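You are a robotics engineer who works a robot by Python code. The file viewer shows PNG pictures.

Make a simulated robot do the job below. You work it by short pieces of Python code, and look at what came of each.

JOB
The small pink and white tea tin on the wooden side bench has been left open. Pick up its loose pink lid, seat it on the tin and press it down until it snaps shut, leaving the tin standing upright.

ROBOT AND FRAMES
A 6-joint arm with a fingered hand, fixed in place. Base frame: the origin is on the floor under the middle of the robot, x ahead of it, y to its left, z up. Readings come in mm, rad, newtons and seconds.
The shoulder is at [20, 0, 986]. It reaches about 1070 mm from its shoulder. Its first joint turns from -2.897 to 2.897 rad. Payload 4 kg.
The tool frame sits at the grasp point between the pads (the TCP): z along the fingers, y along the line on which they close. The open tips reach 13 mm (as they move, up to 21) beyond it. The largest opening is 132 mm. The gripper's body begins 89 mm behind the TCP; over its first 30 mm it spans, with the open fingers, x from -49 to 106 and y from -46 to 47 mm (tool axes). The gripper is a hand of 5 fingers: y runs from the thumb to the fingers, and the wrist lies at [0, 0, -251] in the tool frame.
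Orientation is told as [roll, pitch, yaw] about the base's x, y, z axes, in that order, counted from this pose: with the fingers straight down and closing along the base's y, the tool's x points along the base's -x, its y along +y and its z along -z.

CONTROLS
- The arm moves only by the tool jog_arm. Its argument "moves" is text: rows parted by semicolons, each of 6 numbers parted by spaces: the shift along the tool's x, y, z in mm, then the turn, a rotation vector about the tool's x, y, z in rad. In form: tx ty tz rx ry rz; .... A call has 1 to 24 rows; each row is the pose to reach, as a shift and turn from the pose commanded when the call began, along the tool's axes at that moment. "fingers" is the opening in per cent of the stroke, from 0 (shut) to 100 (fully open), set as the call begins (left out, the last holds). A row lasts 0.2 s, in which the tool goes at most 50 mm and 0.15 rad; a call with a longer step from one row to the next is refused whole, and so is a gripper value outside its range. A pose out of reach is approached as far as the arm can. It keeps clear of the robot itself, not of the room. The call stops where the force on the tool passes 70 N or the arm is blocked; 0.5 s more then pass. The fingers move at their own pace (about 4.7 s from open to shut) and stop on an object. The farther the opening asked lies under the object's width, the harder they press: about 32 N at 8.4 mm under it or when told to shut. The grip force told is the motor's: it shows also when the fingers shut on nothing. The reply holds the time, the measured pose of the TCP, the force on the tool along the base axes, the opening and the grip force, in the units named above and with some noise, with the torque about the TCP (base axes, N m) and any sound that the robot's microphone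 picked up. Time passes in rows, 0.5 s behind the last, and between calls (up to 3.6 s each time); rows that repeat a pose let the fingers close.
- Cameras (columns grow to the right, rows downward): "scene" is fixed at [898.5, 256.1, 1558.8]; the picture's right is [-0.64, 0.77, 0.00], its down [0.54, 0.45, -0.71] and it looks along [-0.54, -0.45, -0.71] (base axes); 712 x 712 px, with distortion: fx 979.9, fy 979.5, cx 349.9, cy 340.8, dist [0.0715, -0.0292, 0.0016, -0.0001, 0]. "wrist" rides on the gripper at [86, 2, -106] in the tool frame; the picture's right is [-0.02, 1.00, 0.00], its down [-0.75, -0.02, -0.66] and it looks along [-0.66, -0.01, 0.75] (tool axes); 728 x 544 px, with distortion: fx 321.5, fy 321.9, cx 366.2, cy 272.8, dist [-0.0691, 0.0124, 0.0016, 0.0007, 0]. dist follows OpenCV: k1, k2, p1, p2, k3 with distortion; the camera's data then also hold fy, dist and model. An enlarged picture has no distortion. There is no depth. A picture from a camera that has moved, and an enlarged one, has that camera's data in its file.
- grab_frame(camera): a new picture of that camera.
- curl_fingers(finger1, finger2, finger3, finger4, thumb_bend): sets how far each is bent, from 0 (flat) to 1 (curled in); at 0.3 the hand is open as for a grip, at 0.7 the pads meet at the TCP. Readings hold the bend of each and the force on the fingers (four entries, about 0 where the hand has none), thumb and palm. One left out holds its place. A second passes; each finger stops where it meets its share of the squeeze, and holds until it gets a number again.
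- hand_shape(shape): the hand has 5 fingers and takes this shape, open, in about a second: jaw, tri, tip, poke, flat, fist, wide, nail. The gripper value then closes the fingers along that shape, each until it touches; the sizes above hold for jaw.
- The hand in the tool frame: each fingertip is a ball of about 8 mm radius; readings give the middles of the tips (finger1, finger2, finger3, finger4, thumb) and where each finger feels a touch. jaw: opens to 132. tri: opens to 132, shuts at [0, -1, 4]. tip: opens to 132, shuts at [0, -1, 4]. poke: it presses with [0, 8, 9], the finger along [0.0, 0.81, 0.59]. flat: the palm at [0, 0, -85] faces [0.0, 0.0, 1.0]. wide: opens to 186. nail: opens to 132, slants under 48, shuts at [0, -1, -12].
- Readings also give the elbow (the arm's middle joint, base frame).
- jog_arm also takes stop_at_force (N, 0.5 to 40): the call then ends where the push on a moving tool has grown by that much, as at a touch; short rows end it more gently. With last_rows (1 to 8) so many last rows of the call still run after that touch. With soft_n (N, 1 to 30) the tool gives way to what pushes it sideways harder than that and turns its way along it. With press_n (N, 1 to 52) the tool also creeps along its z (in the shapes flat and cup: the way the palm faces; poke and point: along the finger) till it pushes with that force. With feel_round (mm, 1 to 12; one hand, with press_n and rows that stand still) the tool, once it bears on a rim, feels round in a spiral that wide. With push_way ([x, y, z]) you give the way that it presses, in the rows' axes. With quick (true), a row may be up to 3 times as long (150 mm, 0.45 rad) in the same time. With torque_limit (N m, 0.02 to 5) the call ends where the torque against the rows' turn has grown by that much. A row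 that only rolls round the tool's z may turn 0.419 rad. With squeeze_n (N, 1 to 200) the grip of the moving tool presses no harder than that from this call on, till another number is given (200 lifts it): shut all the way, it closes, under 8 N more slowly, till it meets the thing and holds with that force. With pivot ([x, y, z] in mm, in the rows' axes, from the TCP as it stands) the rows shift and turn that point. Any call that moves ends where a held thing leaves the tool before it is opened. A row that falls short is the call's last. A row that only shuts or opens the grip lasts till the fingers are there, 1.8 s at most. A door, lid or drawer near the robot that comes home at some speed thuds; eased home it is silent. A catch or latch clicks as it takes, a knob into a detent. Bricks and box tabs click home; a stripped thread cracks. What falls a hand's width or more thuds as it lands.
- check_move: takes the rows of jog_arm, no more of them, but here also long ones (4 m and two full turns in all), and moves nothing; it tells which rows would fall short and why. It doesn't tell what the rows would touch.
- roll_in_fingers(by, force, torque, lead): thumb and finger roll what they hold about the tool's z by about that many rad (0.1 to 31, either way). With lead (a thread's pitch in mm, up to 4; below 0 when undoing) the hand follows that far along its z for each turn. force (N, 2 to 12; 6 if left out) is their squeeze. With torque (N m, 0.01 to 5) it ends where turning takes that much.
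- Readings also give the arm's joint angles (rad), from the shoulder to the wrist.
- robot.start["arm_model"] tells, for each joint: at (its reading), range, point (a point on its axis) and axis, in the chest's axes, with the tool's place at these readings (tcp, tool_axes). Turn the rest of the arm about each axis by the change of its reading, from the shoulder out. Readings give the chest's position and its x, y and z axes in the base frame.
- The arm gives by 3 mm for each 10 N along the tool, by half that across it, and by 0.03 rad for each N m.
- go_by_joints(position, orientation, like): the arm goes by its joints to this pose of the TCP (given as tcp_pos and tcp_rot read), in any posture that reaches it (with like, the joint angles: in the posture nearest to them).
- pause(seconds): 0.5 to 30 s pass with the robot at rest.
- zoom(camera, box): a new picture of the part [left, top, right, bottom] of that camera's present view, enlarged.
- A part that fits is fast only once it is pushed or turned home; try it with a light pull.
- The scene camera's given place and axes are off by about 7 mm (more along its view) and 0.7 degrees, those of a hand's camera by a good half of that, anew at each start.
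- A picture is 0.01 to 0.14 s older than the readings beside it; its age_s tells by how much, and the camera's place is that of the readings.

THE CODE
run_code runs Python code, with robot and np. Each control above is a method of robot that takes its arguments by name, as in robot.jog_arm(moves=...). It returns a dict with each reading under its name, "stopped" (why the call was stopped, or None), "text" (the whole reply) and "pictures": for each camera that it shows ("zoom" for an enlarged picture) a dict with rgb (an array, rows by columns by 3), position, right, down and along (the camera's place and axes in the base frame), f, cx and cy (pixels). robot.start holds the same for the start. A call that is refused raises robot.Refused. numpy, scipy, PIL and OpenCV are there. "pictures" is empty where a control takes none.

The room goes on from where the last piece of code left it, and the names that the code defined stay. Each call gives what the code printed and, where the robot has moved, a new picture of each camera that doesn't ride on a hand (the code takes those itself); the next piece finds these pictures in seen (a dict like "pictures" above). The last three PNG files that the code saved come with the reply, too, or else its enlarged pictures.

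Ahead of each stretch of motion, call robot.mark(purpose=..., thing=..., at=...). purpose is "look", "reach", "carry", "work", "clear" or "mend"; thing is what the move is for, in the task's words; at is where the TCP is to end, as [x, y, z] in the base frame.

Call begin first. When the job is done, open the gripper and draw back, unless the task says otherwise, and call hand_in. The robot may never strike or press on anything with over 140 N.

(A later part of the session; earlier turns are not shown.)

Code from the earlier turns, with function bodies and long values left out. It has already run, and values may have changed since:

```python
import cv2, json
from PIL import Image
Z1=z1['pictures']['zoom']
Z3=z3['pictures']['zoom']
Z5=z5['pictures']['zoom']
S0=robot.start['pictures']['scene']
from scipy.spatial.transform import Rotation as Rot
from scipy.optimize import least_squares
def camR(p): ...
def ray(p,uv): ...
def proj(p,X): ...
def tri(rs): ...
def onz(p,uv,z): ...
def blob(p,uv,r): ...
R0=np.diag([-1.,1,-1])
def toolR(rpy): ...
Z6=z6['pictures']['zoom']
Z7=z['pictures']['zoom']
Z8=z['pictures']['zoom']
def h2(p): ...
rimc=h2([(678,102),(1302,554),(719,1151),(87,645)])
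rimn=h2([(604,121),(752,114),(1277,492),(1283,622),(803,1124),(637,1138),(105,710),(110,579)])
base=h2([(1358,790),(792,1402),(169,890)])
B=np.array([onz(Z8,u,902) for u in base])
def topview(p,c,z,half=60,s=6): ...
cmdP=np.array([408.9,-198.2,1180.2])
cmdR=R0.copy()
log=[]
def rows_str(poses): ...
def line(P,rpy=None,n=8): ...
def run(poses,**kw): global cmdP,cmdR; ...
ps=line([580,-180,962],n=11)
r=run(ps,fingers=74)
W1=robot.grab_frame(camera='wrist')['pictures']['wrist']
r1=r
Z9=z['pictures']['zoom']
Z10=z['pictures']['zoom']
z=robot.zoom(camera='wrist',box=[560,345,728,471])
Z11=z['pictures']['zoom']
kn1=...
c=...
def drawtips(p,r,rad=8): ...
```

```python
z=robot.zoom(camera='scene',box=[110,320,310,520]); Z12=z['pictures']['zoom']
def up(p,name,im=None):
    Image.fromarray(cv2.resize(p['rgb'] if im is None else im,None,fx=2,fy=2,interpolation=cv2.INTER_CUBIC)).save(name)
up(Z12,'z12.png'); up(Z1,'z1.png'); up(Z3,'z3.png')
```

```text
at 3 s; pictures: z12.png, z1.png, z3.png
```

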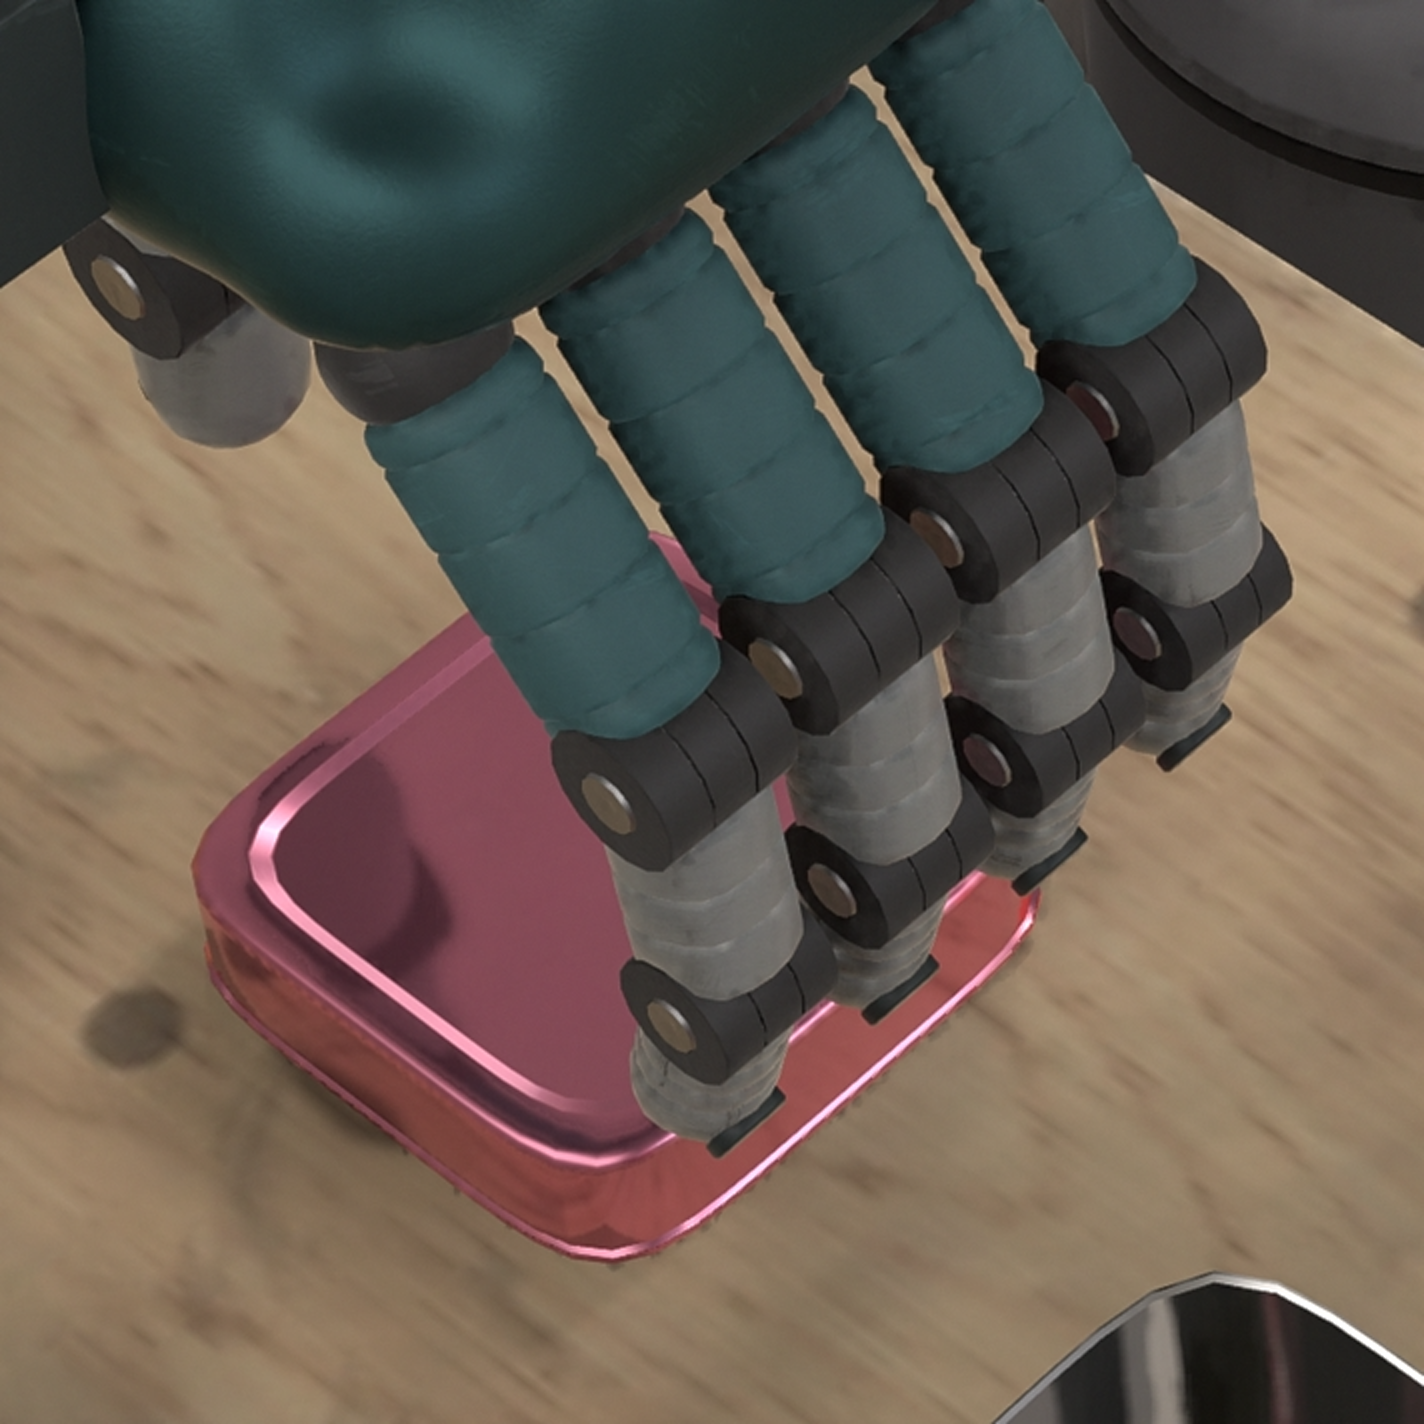

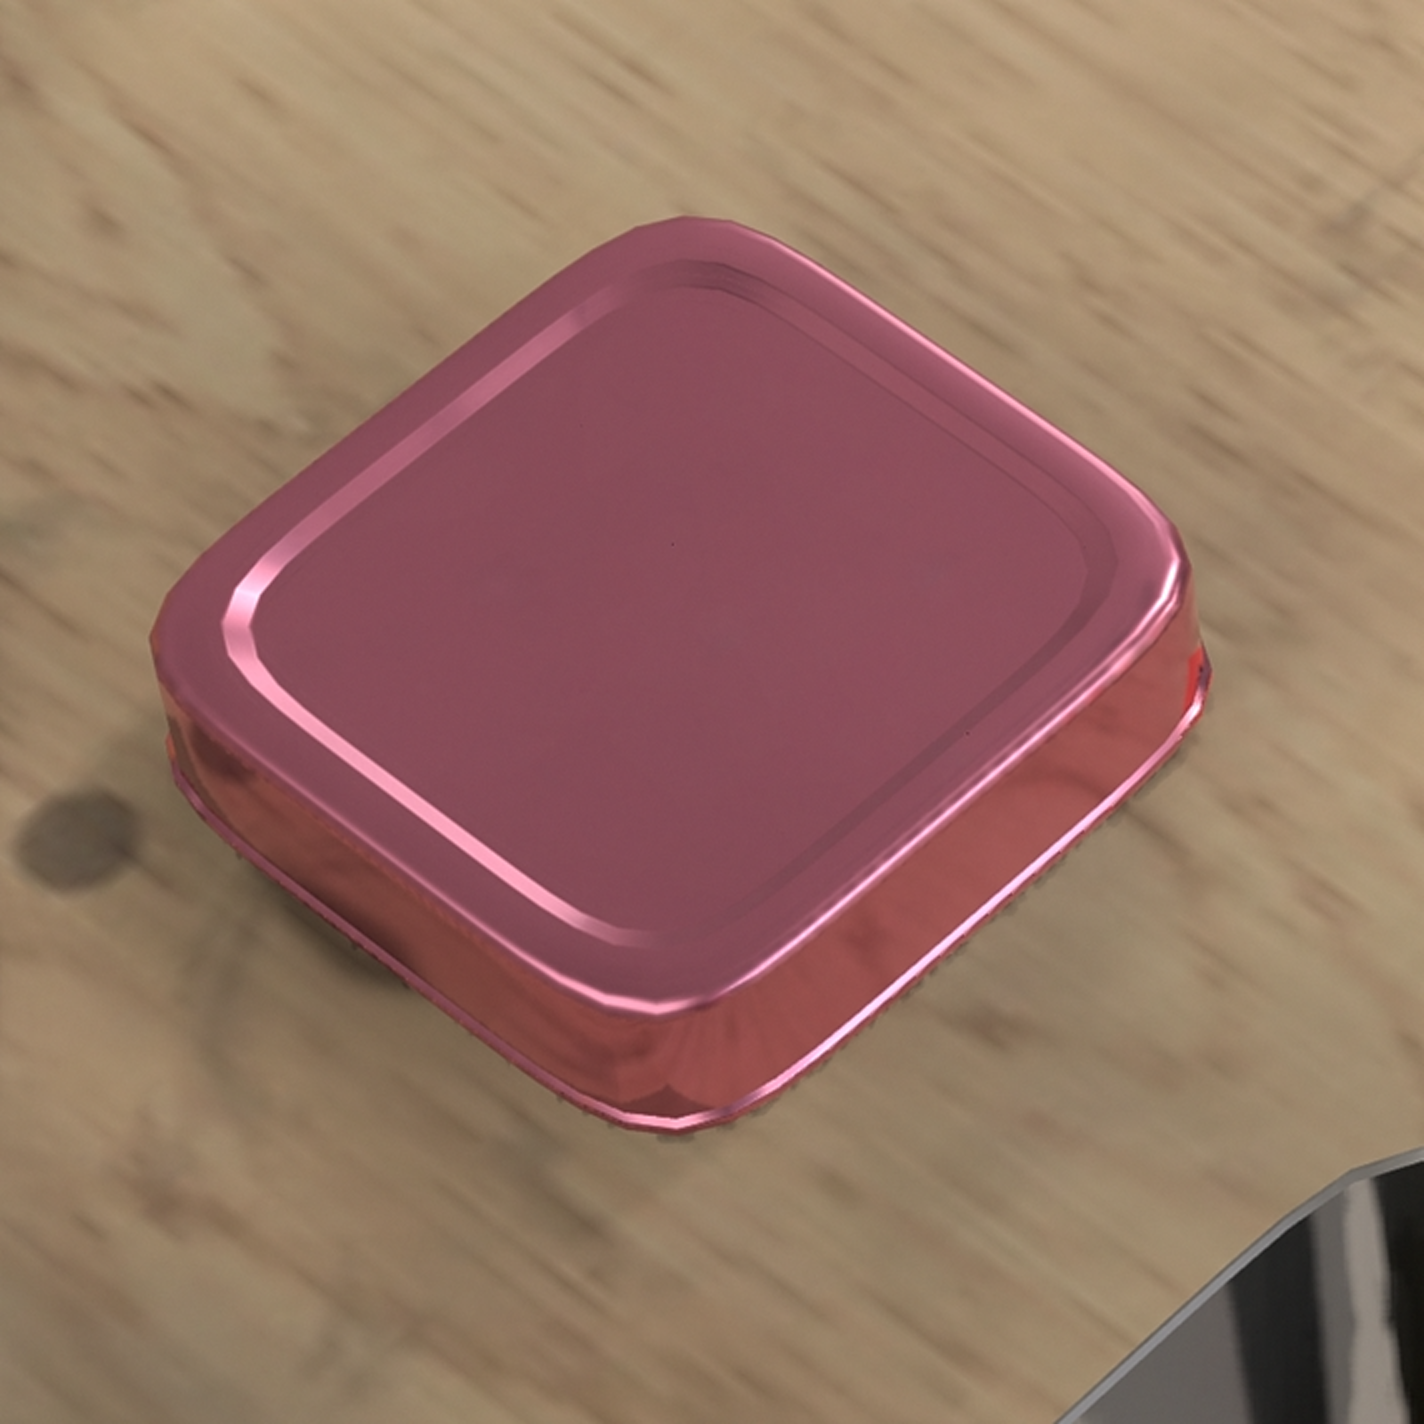

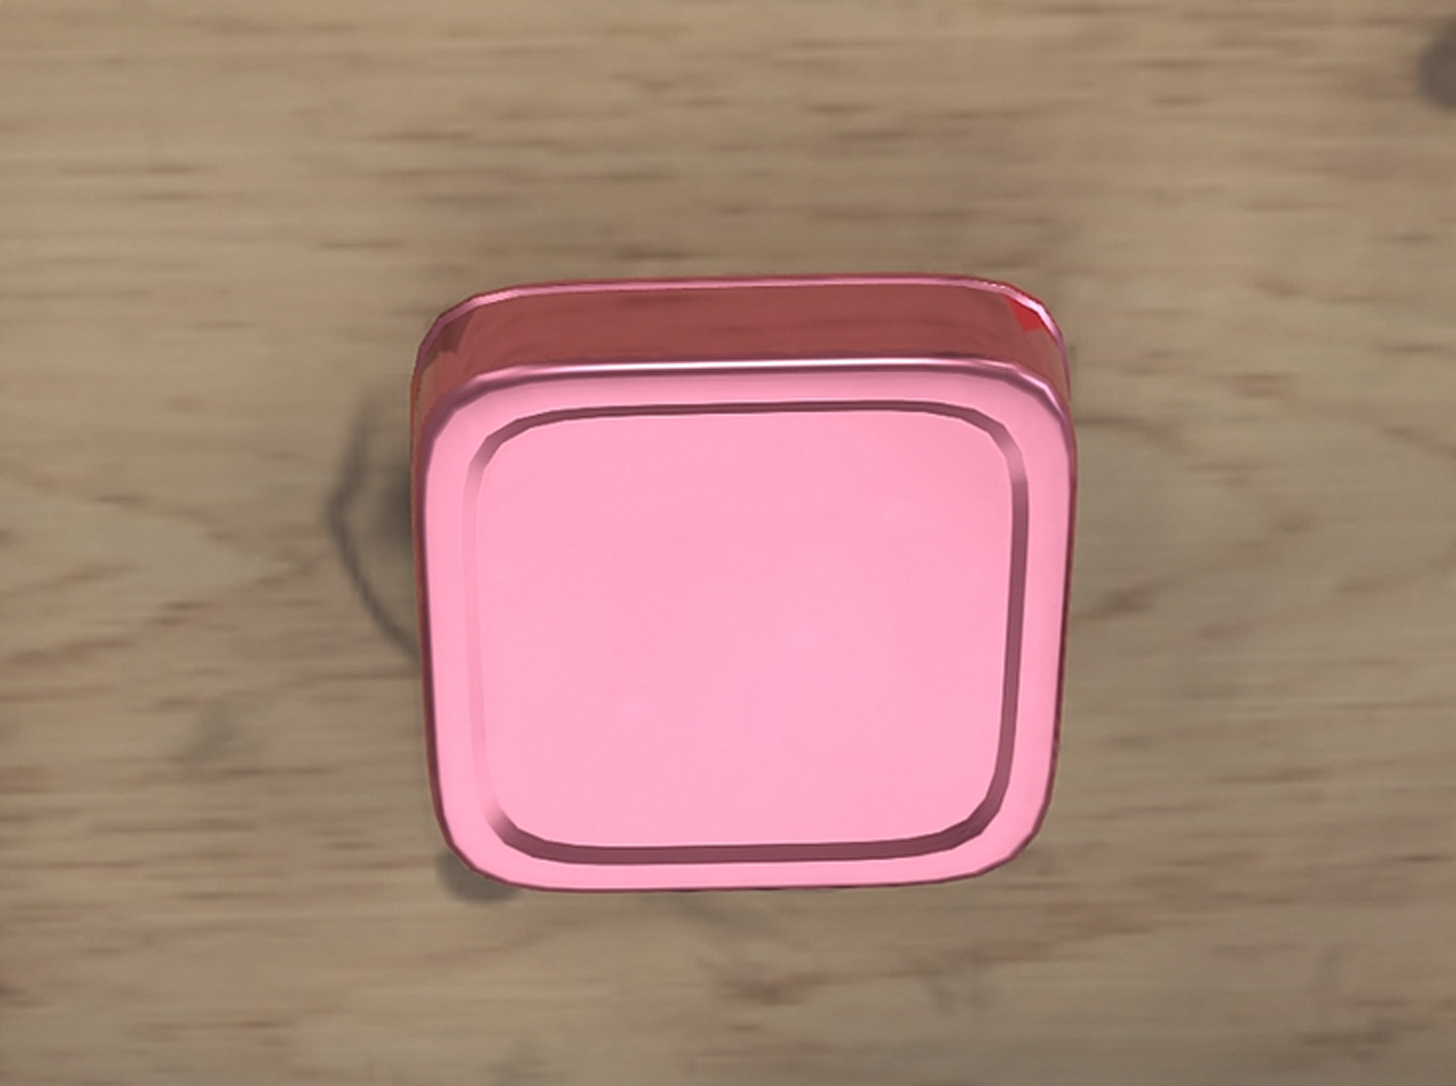

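```python
up(Z10,'z10.png'); up(Z11,'z11.png'); up(Z6,'z6.png')
```

```text
at 3 s; pictures: z10.png, z11.png, z6.png
```

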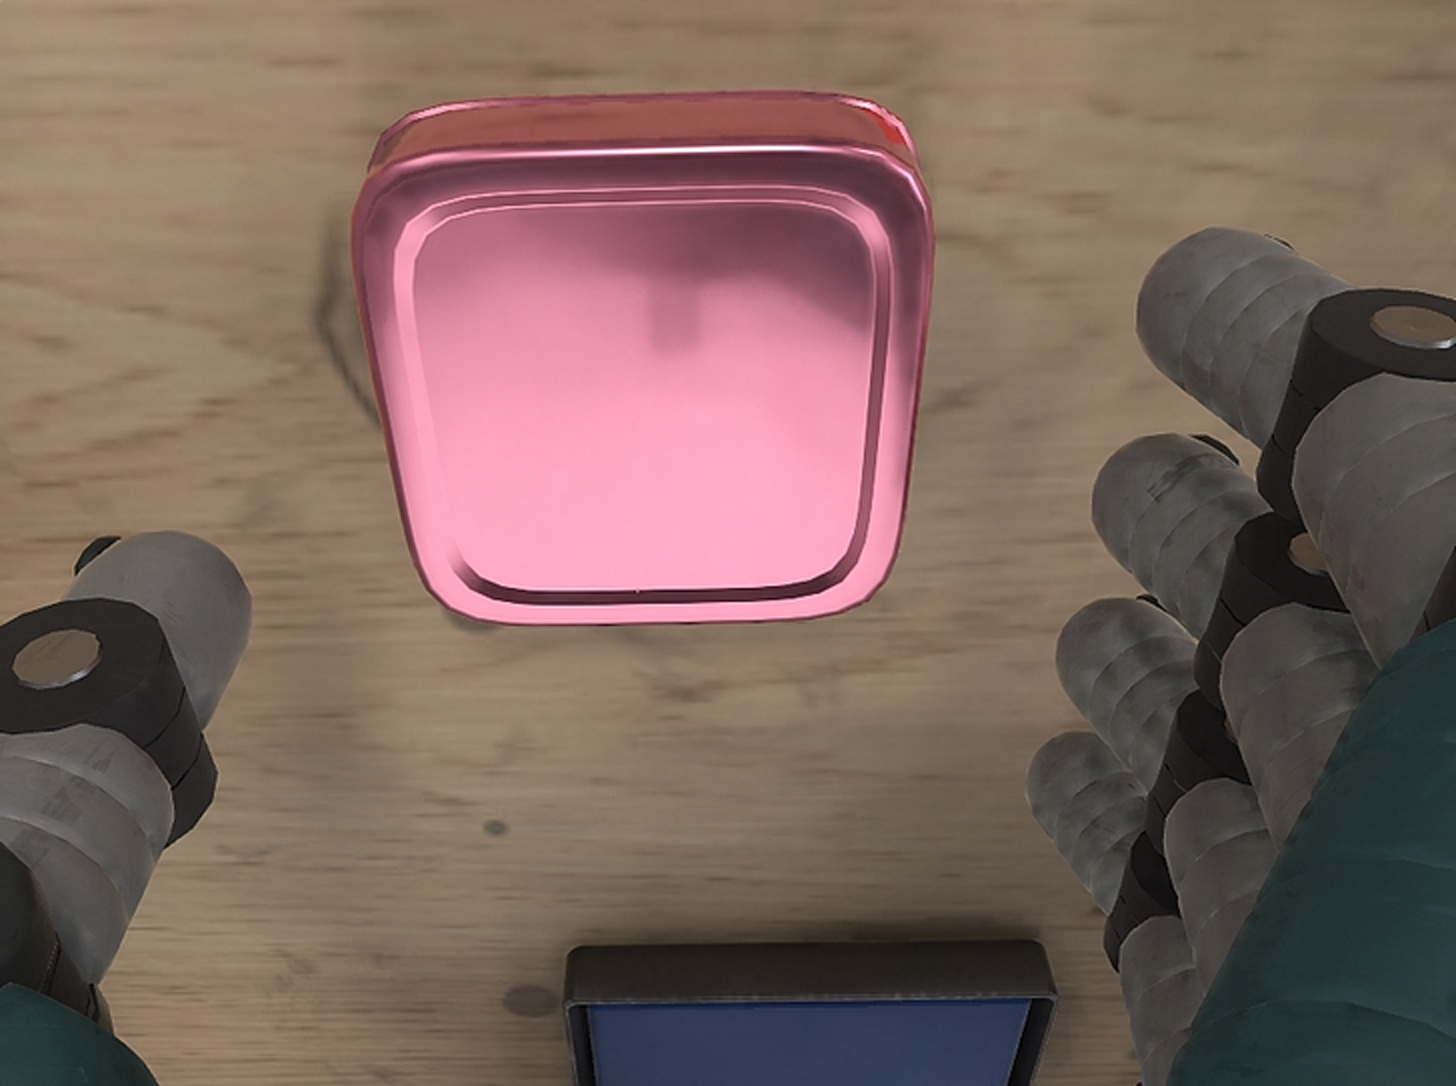

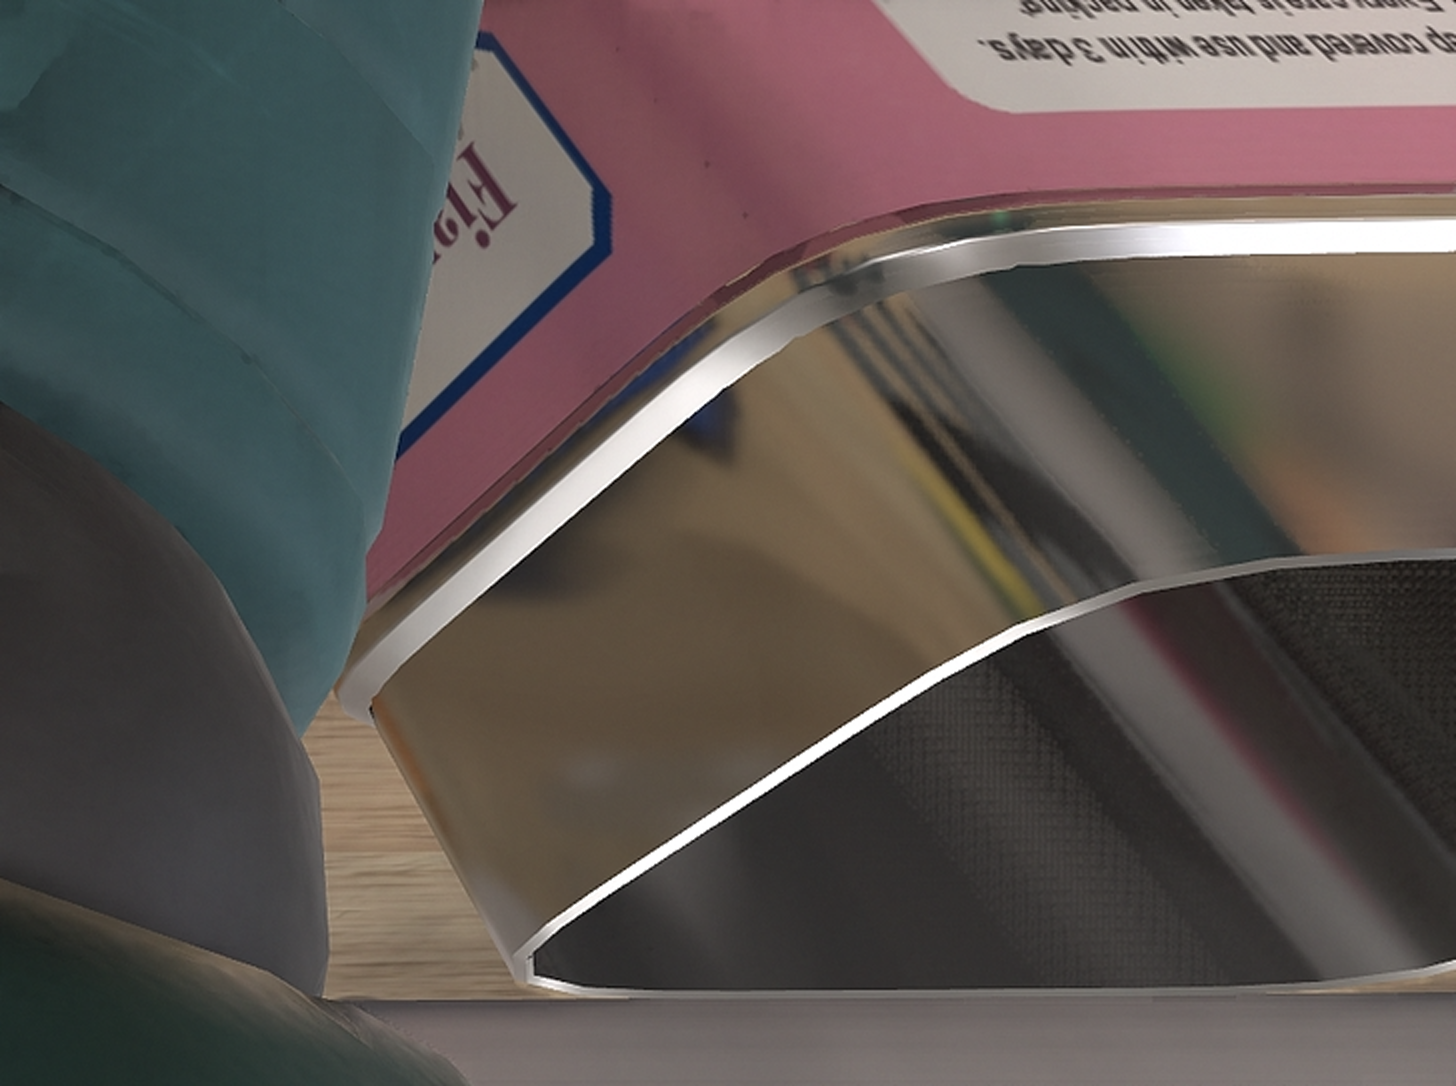

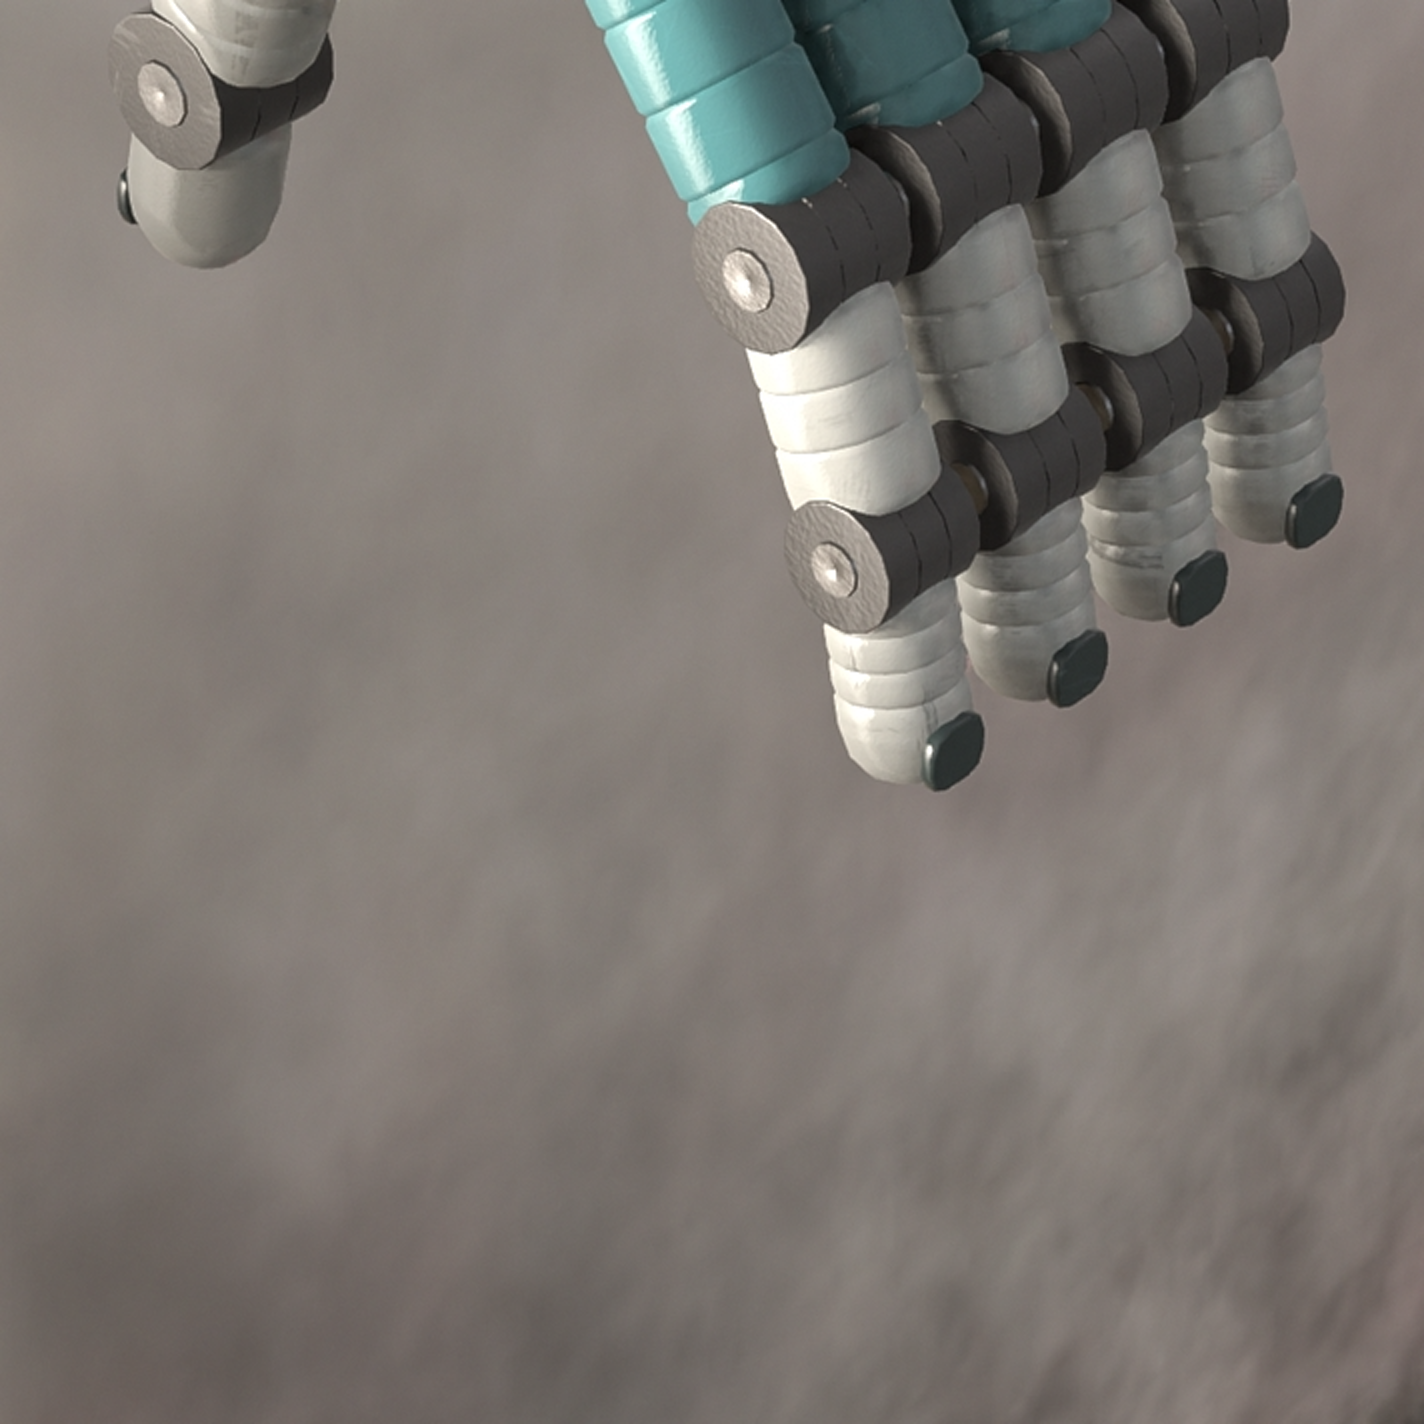

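```python
def corr(p,d,extra=np.zeros(6)):
    q=dict(p); Rm=Rot.from_rotvec(d[3:]+extra[3:]).as_matrix()
    for k in('right','down','along'): q[k]=Rm@np.array(p[k])
    q['position']=np.array(p['position'])+d[:3]+extra[:3]; return q
def corners(c,rad,yaw):
    a=np.radians([225,135,45,-45])+yaw
    return np.stack([c[0]+rad*np.cos(a),c[1]+rad*np.sin(a),np.full(4,c[2])],1)
def sup(X,c,rad,yaw,n=6.):
    d=X[:,:2]-c[:2]; cs,sn=np.cos(yaw),np.sin(yaw)
    u=cs*d[:,0]+sn*d[:,1]; v=-sn*d[:,0]+cs*d[:,1]
    a=rad/2**(0.5-1/n)
    return (abs(u)**n+abs(v)**n)**(1/n)-a
KS=np.array([(168.1,309.6),(315.9,405.5),(318.4,452.8),(94.4,320.6),(67.3,508),(149.3,634.2)])
K0=np.array([(115,119.5),(472.5,110.5),(532.4,175.1),(65.7,213),(337.8,398.1),(518.7,425.6)])
K1={2:(523.5,75.1),3:(16.6,135.2),4:(320.7,316.0)}
L9=h2([(283,327),(1081,305),(1031,958),(386,967)]);L3=h2([(487,435),(1003,422),(982,842),(506,848)]);L1=h2([(684,260),(1117,563),(657,948),(221,624)])
T11=h2([(600,896),(750,797),(935,677),(1020,628),(1140,588),(1285,564),(1430,554),(530,965)])
F10=h2([(1218,308),(1163,505),(1118,660),(1081,787),(172,612)]);F12=h2([(701,1072),(225,365)]);F6=h2([(1270,483),(1152,558),(1032,638),(900,718),(207,195)])
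spec=dict(ds=np.zeros(6),dw=np.zeros(6),e0=np.zeros(6),e1=np.zeros(6),zb=[898.],kn=np.array([onz(S0,u,900)[:2] for u in KS]).ravel(),lid=[580,-180,915,41,0],tin=[661,2,1012,46.5,0],f1=[55,5,-57,3.5],f0=[74,5,-76,3.5])
def pack(s): return np.concatenate([np.array(v,float) for v in s.values()])
def unpack(x,s):
    o={};i=0
    for k,v in s.items(): o[k]=x[i:i+len(v)];i+=len(v)
    return o
def tipsT(f): return np.array([[35.25,f[0],f[1]],[11.75,f[0],f[1]],[-11.75,f[0],f[1]],[-35.25,f[0],f[1]],[0,f[2],f[3]]])
def base_res(v):
    R={}
    S=lambda p:corr(p,v['ds']); A=lambda p:corr(p,v['dw'],v['e0']); Bc=lambda p:corr(p,v['dw'],v['e1'])
    R['pr']=np.r_[v['ds']/([6]*3+[.009]*3),v['dw']/([2.5]*3+[.005]*3),v['e0']/([.4]*3+[.001]*3),v['e1']/([.4]*3+[.001]*3)]
    K=np.c_[v['kn'].reshape(-1,2),np.full(6,v['zb'][0])]
    R['ks']=(proj(S(S0),K)-KS)/.5; R['k0']=(proj(A(Z5),K)-K0)/.8
    R['k1']=(proj(Bc(W1),K[list(K1)])-np.array(list(K1.values())))/.6
    l=v['lid'];C=corners(l[:3],l[3],l[4])
    R['l9']=(proj(Bc(Z9),C)-L9)/1.2;R['l3']=(proj(A(Z3),C)-L3)/1.2;R['l1']=(proj(S(Z1),C)-L1)/1.5
    t=v['tin'];R['t7']=(proj(S(Z7),corners(t[:3],t[3],t[4]))-rimc)/1.
    q=Bc(Z11);R['t11']=sup(np.array([onz(q,u,t[2]) for u in T11]),t[:3],t[3],t[4])/.6
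    P1=np.array([580.6,-177.6,960.6])+tipsT(v['f1'])@R0.T; P0=np.array([409,-198,1179.8])+tipsT(v['f0'])@R0.T
    R['f10']=(proj(Bc(Z10),P1)-F10)/2.5;R['f12']=(proj(S(Z12),P1[3:])-F12)/3;R['f6']=(proj(S(Z6),P0)-F6)/3
    R['fp']=np.r_[(v['f1']-[56,5,-58,3.5])/1.5,(v['f0']-[74,5,-76,3.5])/1.5]
    return R
def solve(fun,spec):
    s=least_squares(lambda x:np.concatenate([np.ravel(a) for a in fun(unpack(x,spec)).values()]),pack(spec),x_scale='jac',diff_step=None)
    v=unpack(s.x,spec); sd=unpack(np.sqrt(np.diag(np.linalg.inv(s.jac.T@s.jac))),spec)
    for k in v:
        if k!='kn': print(k,v[k],sd[k])
    print({k:round(float(np.sqrt(np.mean(np.square(a)))),2) for k,a in fun(v).items()}); return v
V=solve(base_res,spec)
```

```text
ds [-5.822 -1.972 -9.536 -0.001 -0.001  0.006] [2.063 1.971 2.161 0.002 0.002 0.003]
dw [-4.228  1.224  4.607 -0.     0.004 -0.004] [0.625 0.974 0.955 0.002 0.002 0.003]
e0 [-0.141 -0.08   0.064 -0.     0.    -0.001] [0.369 0.374 0.382 0.001 0.001 0.001]
e1 [ 0.032  0.111  0.054  0.    -0.     0.   ] [0.363 0.369 0.378 0.001 0.001 0.001]
zb [897.596] [1.023]
lid [ 579.729 -180.101  915.724   41.516    0.001] [0.335 0.863 0.978 0.132 0.003]
tin [ 660.019    0.802 1011.487   45.831    0.   ] [0.701 0.985 0.899 0.152 0.003]
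f1 [ 56.064   5.56  -58.354   3.723] [0.869 0.957 0.94  0.989]
f0 [ 73.69    5.141 -75.718   3.638] [0.922 0.971 1.111 1.024]
{'pr': 0.72, 'ks': 0.36, 'k0': 0.54, 'k1': 0.48, 'l9': 1.31, 'l3': 1.1, 'l1': 0.49, 't7': 0.43, 't11': 0.41, 'f10': 0.42, 'f12': 0.39, 'f6': 0.3, 'fp': 0.2}
at 3 s; pictures: none, as the robot has not moved
```

```python
cmdP=np.array([580.6,-177.6,960.6])
robot.mark(purpose='reach',thing='pink lid',at=[579.7,-179.1,912.8])
r=run(line([579.7,-179.1,912.8],n=7),stop_at_force=4)
if not r['stopped']:
    r=run([(cmdP,cmdR)],fingers=0,squeeze_n=18)
r2=r
W2=robot.grab_frame(camera='wrist')['pictures']['wrist']
Z13=robot.zoom(camera='wrist',box=[200,120,560,390])['pictures']['zoom']
Z14=robot.zoom(camera='scene',box=[110,340,310,540])['pictures']['zoom']
up(Z13,'z13.png');up(Z14,'z14.png');print(Z13['position'])
```

```text
t: 5.2
tcp_pos: [578.6, -180.8, 912.5]
tcp_rot: [0.0, 0.001, -0.001]
wrist_force: [0.1, -0.2, 0.0]
moment: [0.03, -0.02, 0.0]
width: 95.6
grip_force: 0.0
shape: jaw
bend: [0.41, 0.41, 0.41, 0.41, 0.41]
finger forces: [0.0, 0.0, 0.0, 0.0, 0.0, 0.0]
fingertips: [[34.9, 56.8, 4.9], [12.9, 57.2, 4.8], [-12.0, 56.7, 4.4], [-35.3, 58.0, 5.4], [0.1, -58.9, 3.8]]
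joint angles: [0.314, 0.565, 0.0, 1.649, 0.0, 0.927, -1.885]
elbow: [281.8, -85.2, 1348.2]
joints allow a turn about the tool's z of: [4.887, -1.047]
chest position: [0.4, 0.4, 985.2]
chest axes: [[1.0, 0.0, 0.0], [0.0, 1.0, 0.0], [0.0, 0.0, 1.0]]
t: 7.4
tcp_pos: [579.6, -180.3, 914.3]
tcp_rot: [0.002, 0.001, -0.001]
wrist_force: [0.7, 0.2, 2.7]
mean force: [0.09, -0.11, 0.74]
moment: [0.09, -0.03, 0.0]
width: 72.2
grip_force: 18.7
shape: jaw
bend: [0.51, 0.48, 0.48, 0.51, 0.47]
finger forces: [4.7, 4.9, 4.8, 4.6, 19.0, 0.0]
fingertips: [[35.0, 39.8, 4.9], [12.0, 44.0, 5.4], [-11.6, 44.7, 5.1], [-34.6, 39.5, 5.2], [-0.5, -51.5, 3.0]]
touch: [[33.4, 34.1, 5.6], [10.9, 38.6, 5.5], [-12.5, 37.4, 4.3], [-33.2, 35.2, 6.1], [-1.0, -44.2, 2.0]]
joint angles: [0.314, 0.565, 0.0, 1.648, -0.003, 0.929, -1.883]
elbow: [281.8, -85.2, 1348.2]
joints allow a turn about the tool's z of: [4.887, -1.047]
chest position: [0.4, 0.4, 985.2]
chest axes: [[1.0, 0.0, 0.0], [0.0, 1.0, 0.0], [0.0, 0.0, 1.0]]
[ 491.5 -179.3 1021.3]
at 7 s; pictures: scene, z13.png, z14.png
```

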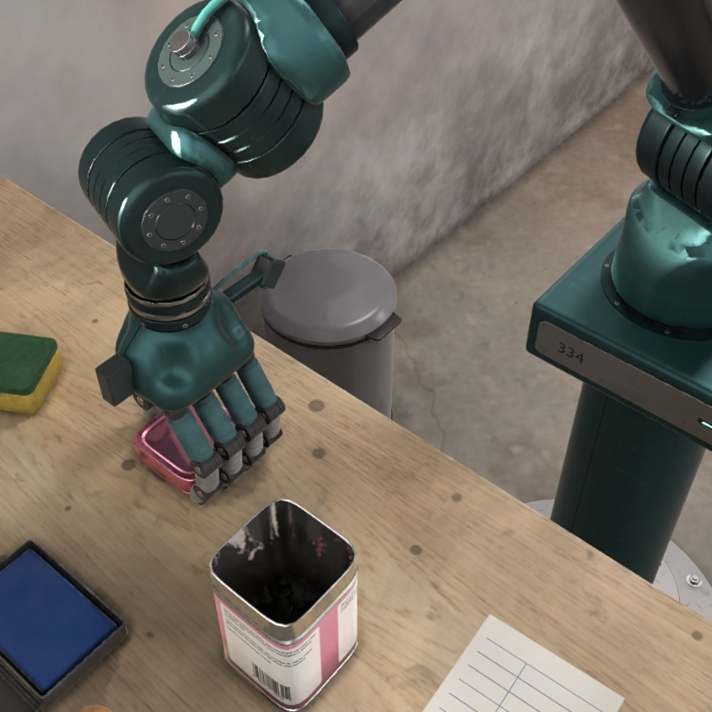

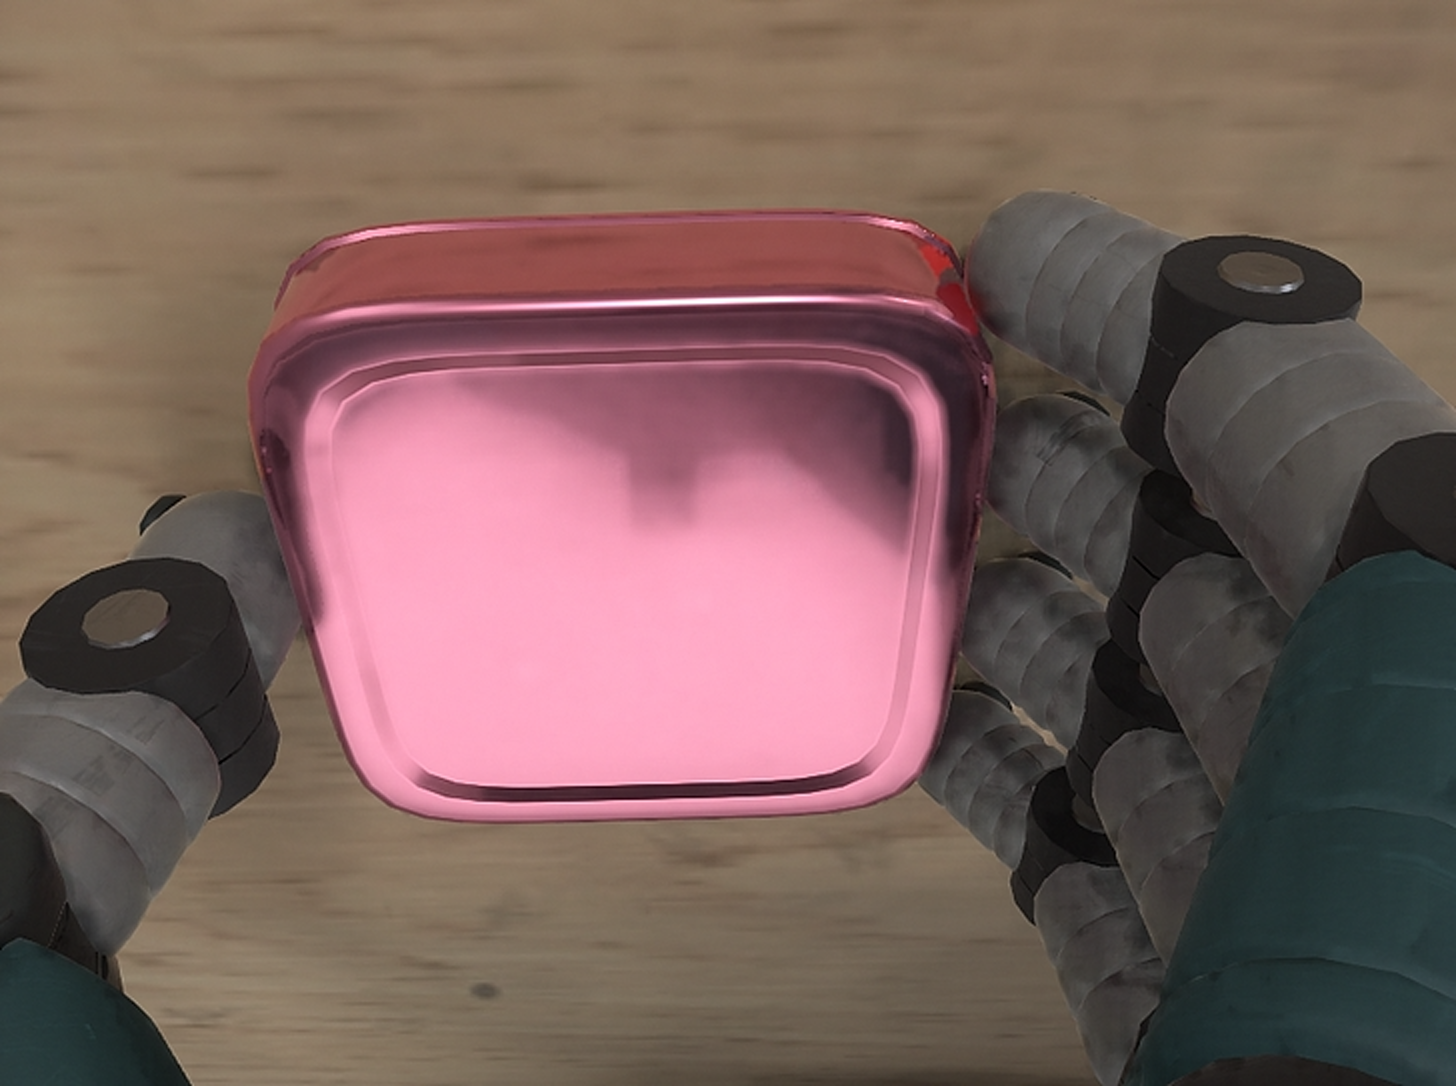

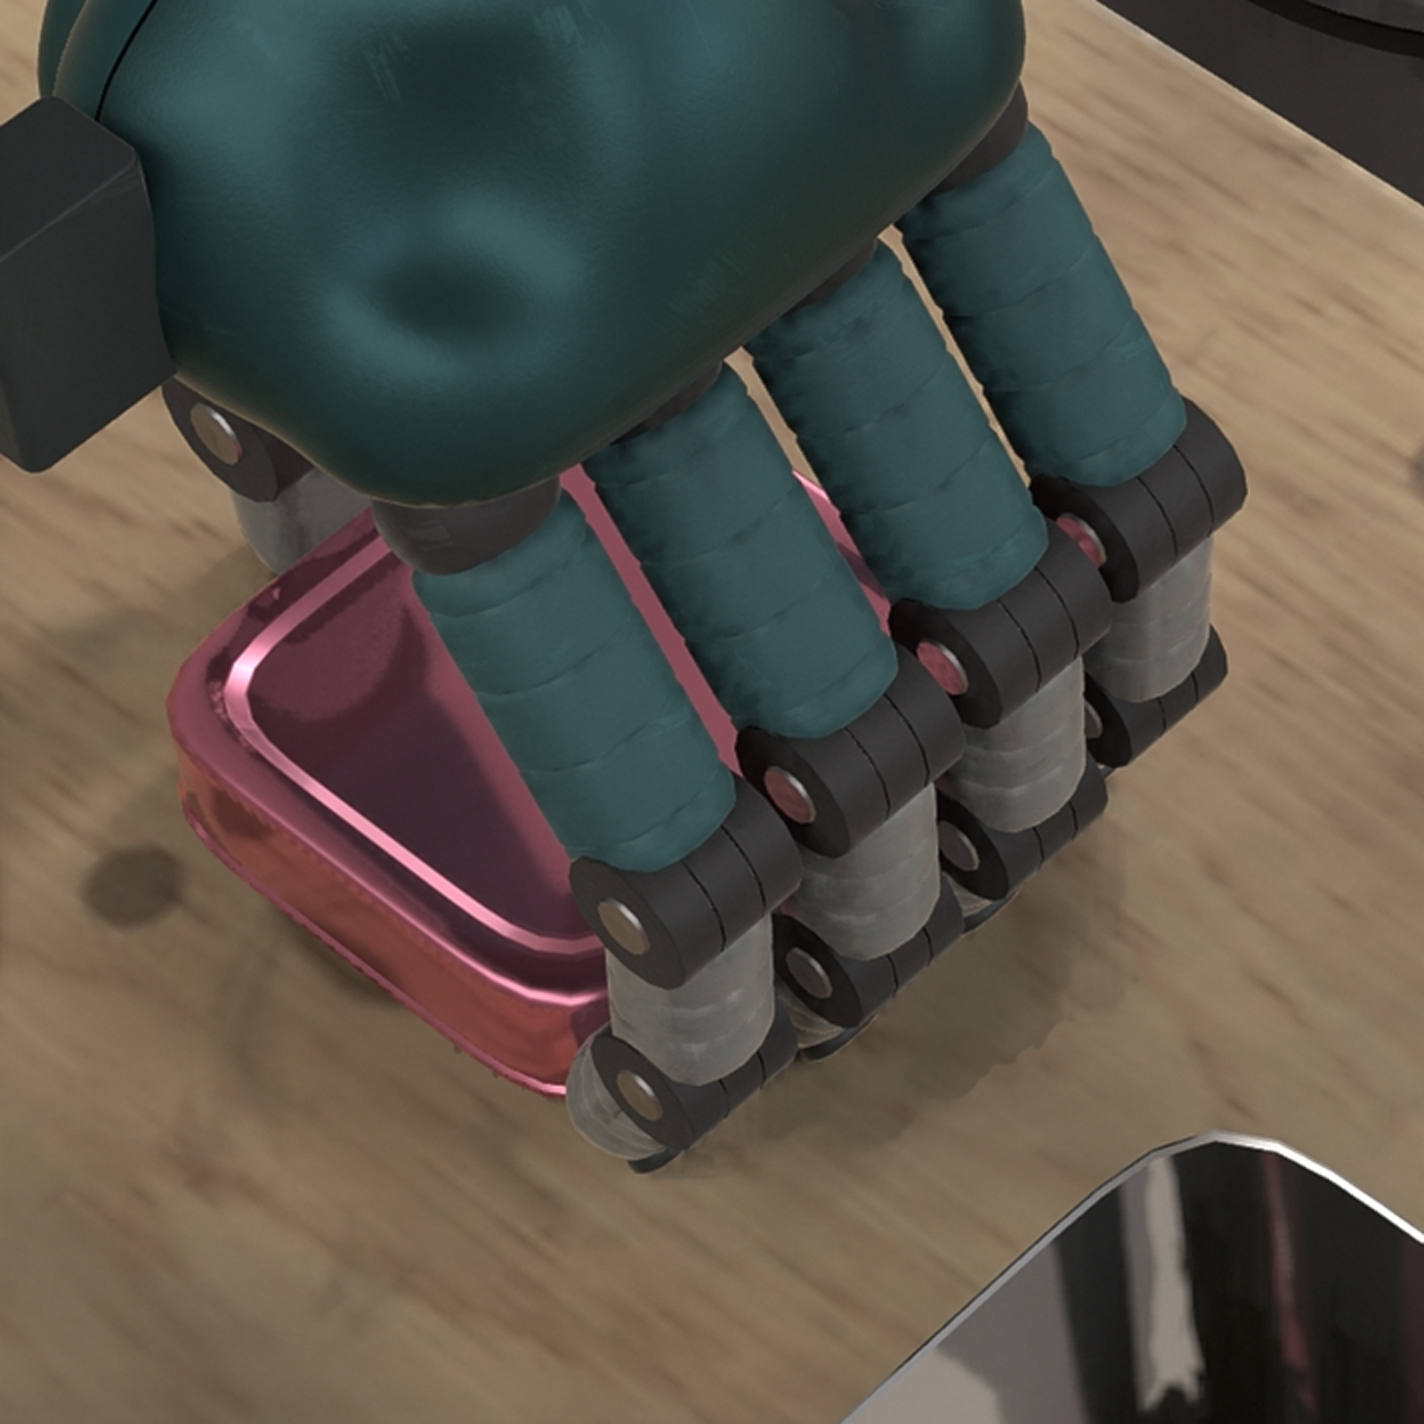

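```python
cmdP=np.array([579.0,-180.6,913.0])
def bez(ctrl,n):
    ctrl=np.array(ctrl,float); t=np.linspace(0,1,400)[:,None]
    c=(1-t)**3*ctrl[0]+3*(1-t)**2*t*ctrl[1]+3*(1-t)*t*t*ctrl[2]+t**3*ctrl[3]
    L=np.r_[0,np.cumsum(np.linalg.norm(np.diff(c,axis=0),axis=1))]
    s=(1-np.cos(np.pi*np.arange(1,n+1)/n))/2*L[-1]
    return [(np.array([np.interp(a,L,c[:,k]) for k in range(3)]),cmdR) for a in s]
ps=bez([cmdP,[579,-180.6,1100],[645,-30,1105],[660,4.0,1040]],15)
print(np.array([p for p,_ in ps]))
assert all(p[2]>1050 for p,_ in ps if -125<p[1]<-12)
robot.mark(purpose='carry',thing='pink lid',at=[660,4,1028])
r3=run(ps)
W3=robot.grab_frame(camera='wrist')['pictures']['wrist']
Z15=robot.zoom(camera='wrist',box=[220,110,520,335])['pictures']['zoom']
Z16=robot.zoom(camera='scene',box=[190,465,390,665])['pictures']['zoom']
up(Z15,'z15.png');up(Z16,'z16.png');print(Z15['position'])
```

```text
[[ 579.008 -180.581  916.506]
 [ 579.125 -180.314  926.865]
 [ 579.637 -179.146  943.582]
 [ 581.025 -175.979  965.747]
 [ 583.959 -169.286  991.853]
 [ 589.209 -157.307 1019.504]
 [ 597.352 -138.732 1045.175]
 [ 608.213 -113.961 1064.806]
 [ 620.602  -85.712 1075.63 ]
 [ 632.852  -57.788 1077.426]
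 [ 643.5    -33.529 1071.934]
 [ 651.563  -15.171 1061.991]
 [ 656.691   -3.511 1051.144]
 [ 659.261    2.325 1042.989]
 [ 660.       4.    1040.   ]]
t: 9.4
tcp_pos: [608.6, -119.7, 1061.1]
tcp_rot: [-0.002, 0.001, -0.003]
wrist_force: [1.1, -0.6, 0.5]
moment: [0.01, 0.0, 0.02]
width: 40.7
grip_force: 0.1
shape: jaw
bend: [0.59, 0.56, 0.57, 0.58, 0.58]
finger forces: [0.0, 0.0, 0.0, 0.0, 0.1, 0.0]
fingertips: [[34.5, 27.0, 4.6], [12.1, 30.3, 5.5], [-11.5, 29.0, 4.6], [-35.1, 27.5, 5.6], [-0.6, -28.7, 1.5]]
joint angles: [0.199, 0.478, 0.0, 1.367, 0.01, 1.297, -1.777]
elbow: [259.0, -49.0, 1367.8]
joints allow a turn about the tool's z of: [4.712, -1.222]
chest position: [0.4, 0.3, 985.2]
chest axes: [[1.0, -0.0002, 0.0], [0.0002, 1.0, 0.0001], [0.0, -0.0001, 1.0]]
stopped in row 8: the held thing left the tool; the commanded pose is now the measured one
[ 521.5 -116.  1167.5]
at 11 s; pictures: scene, z15.png, z16.png
```

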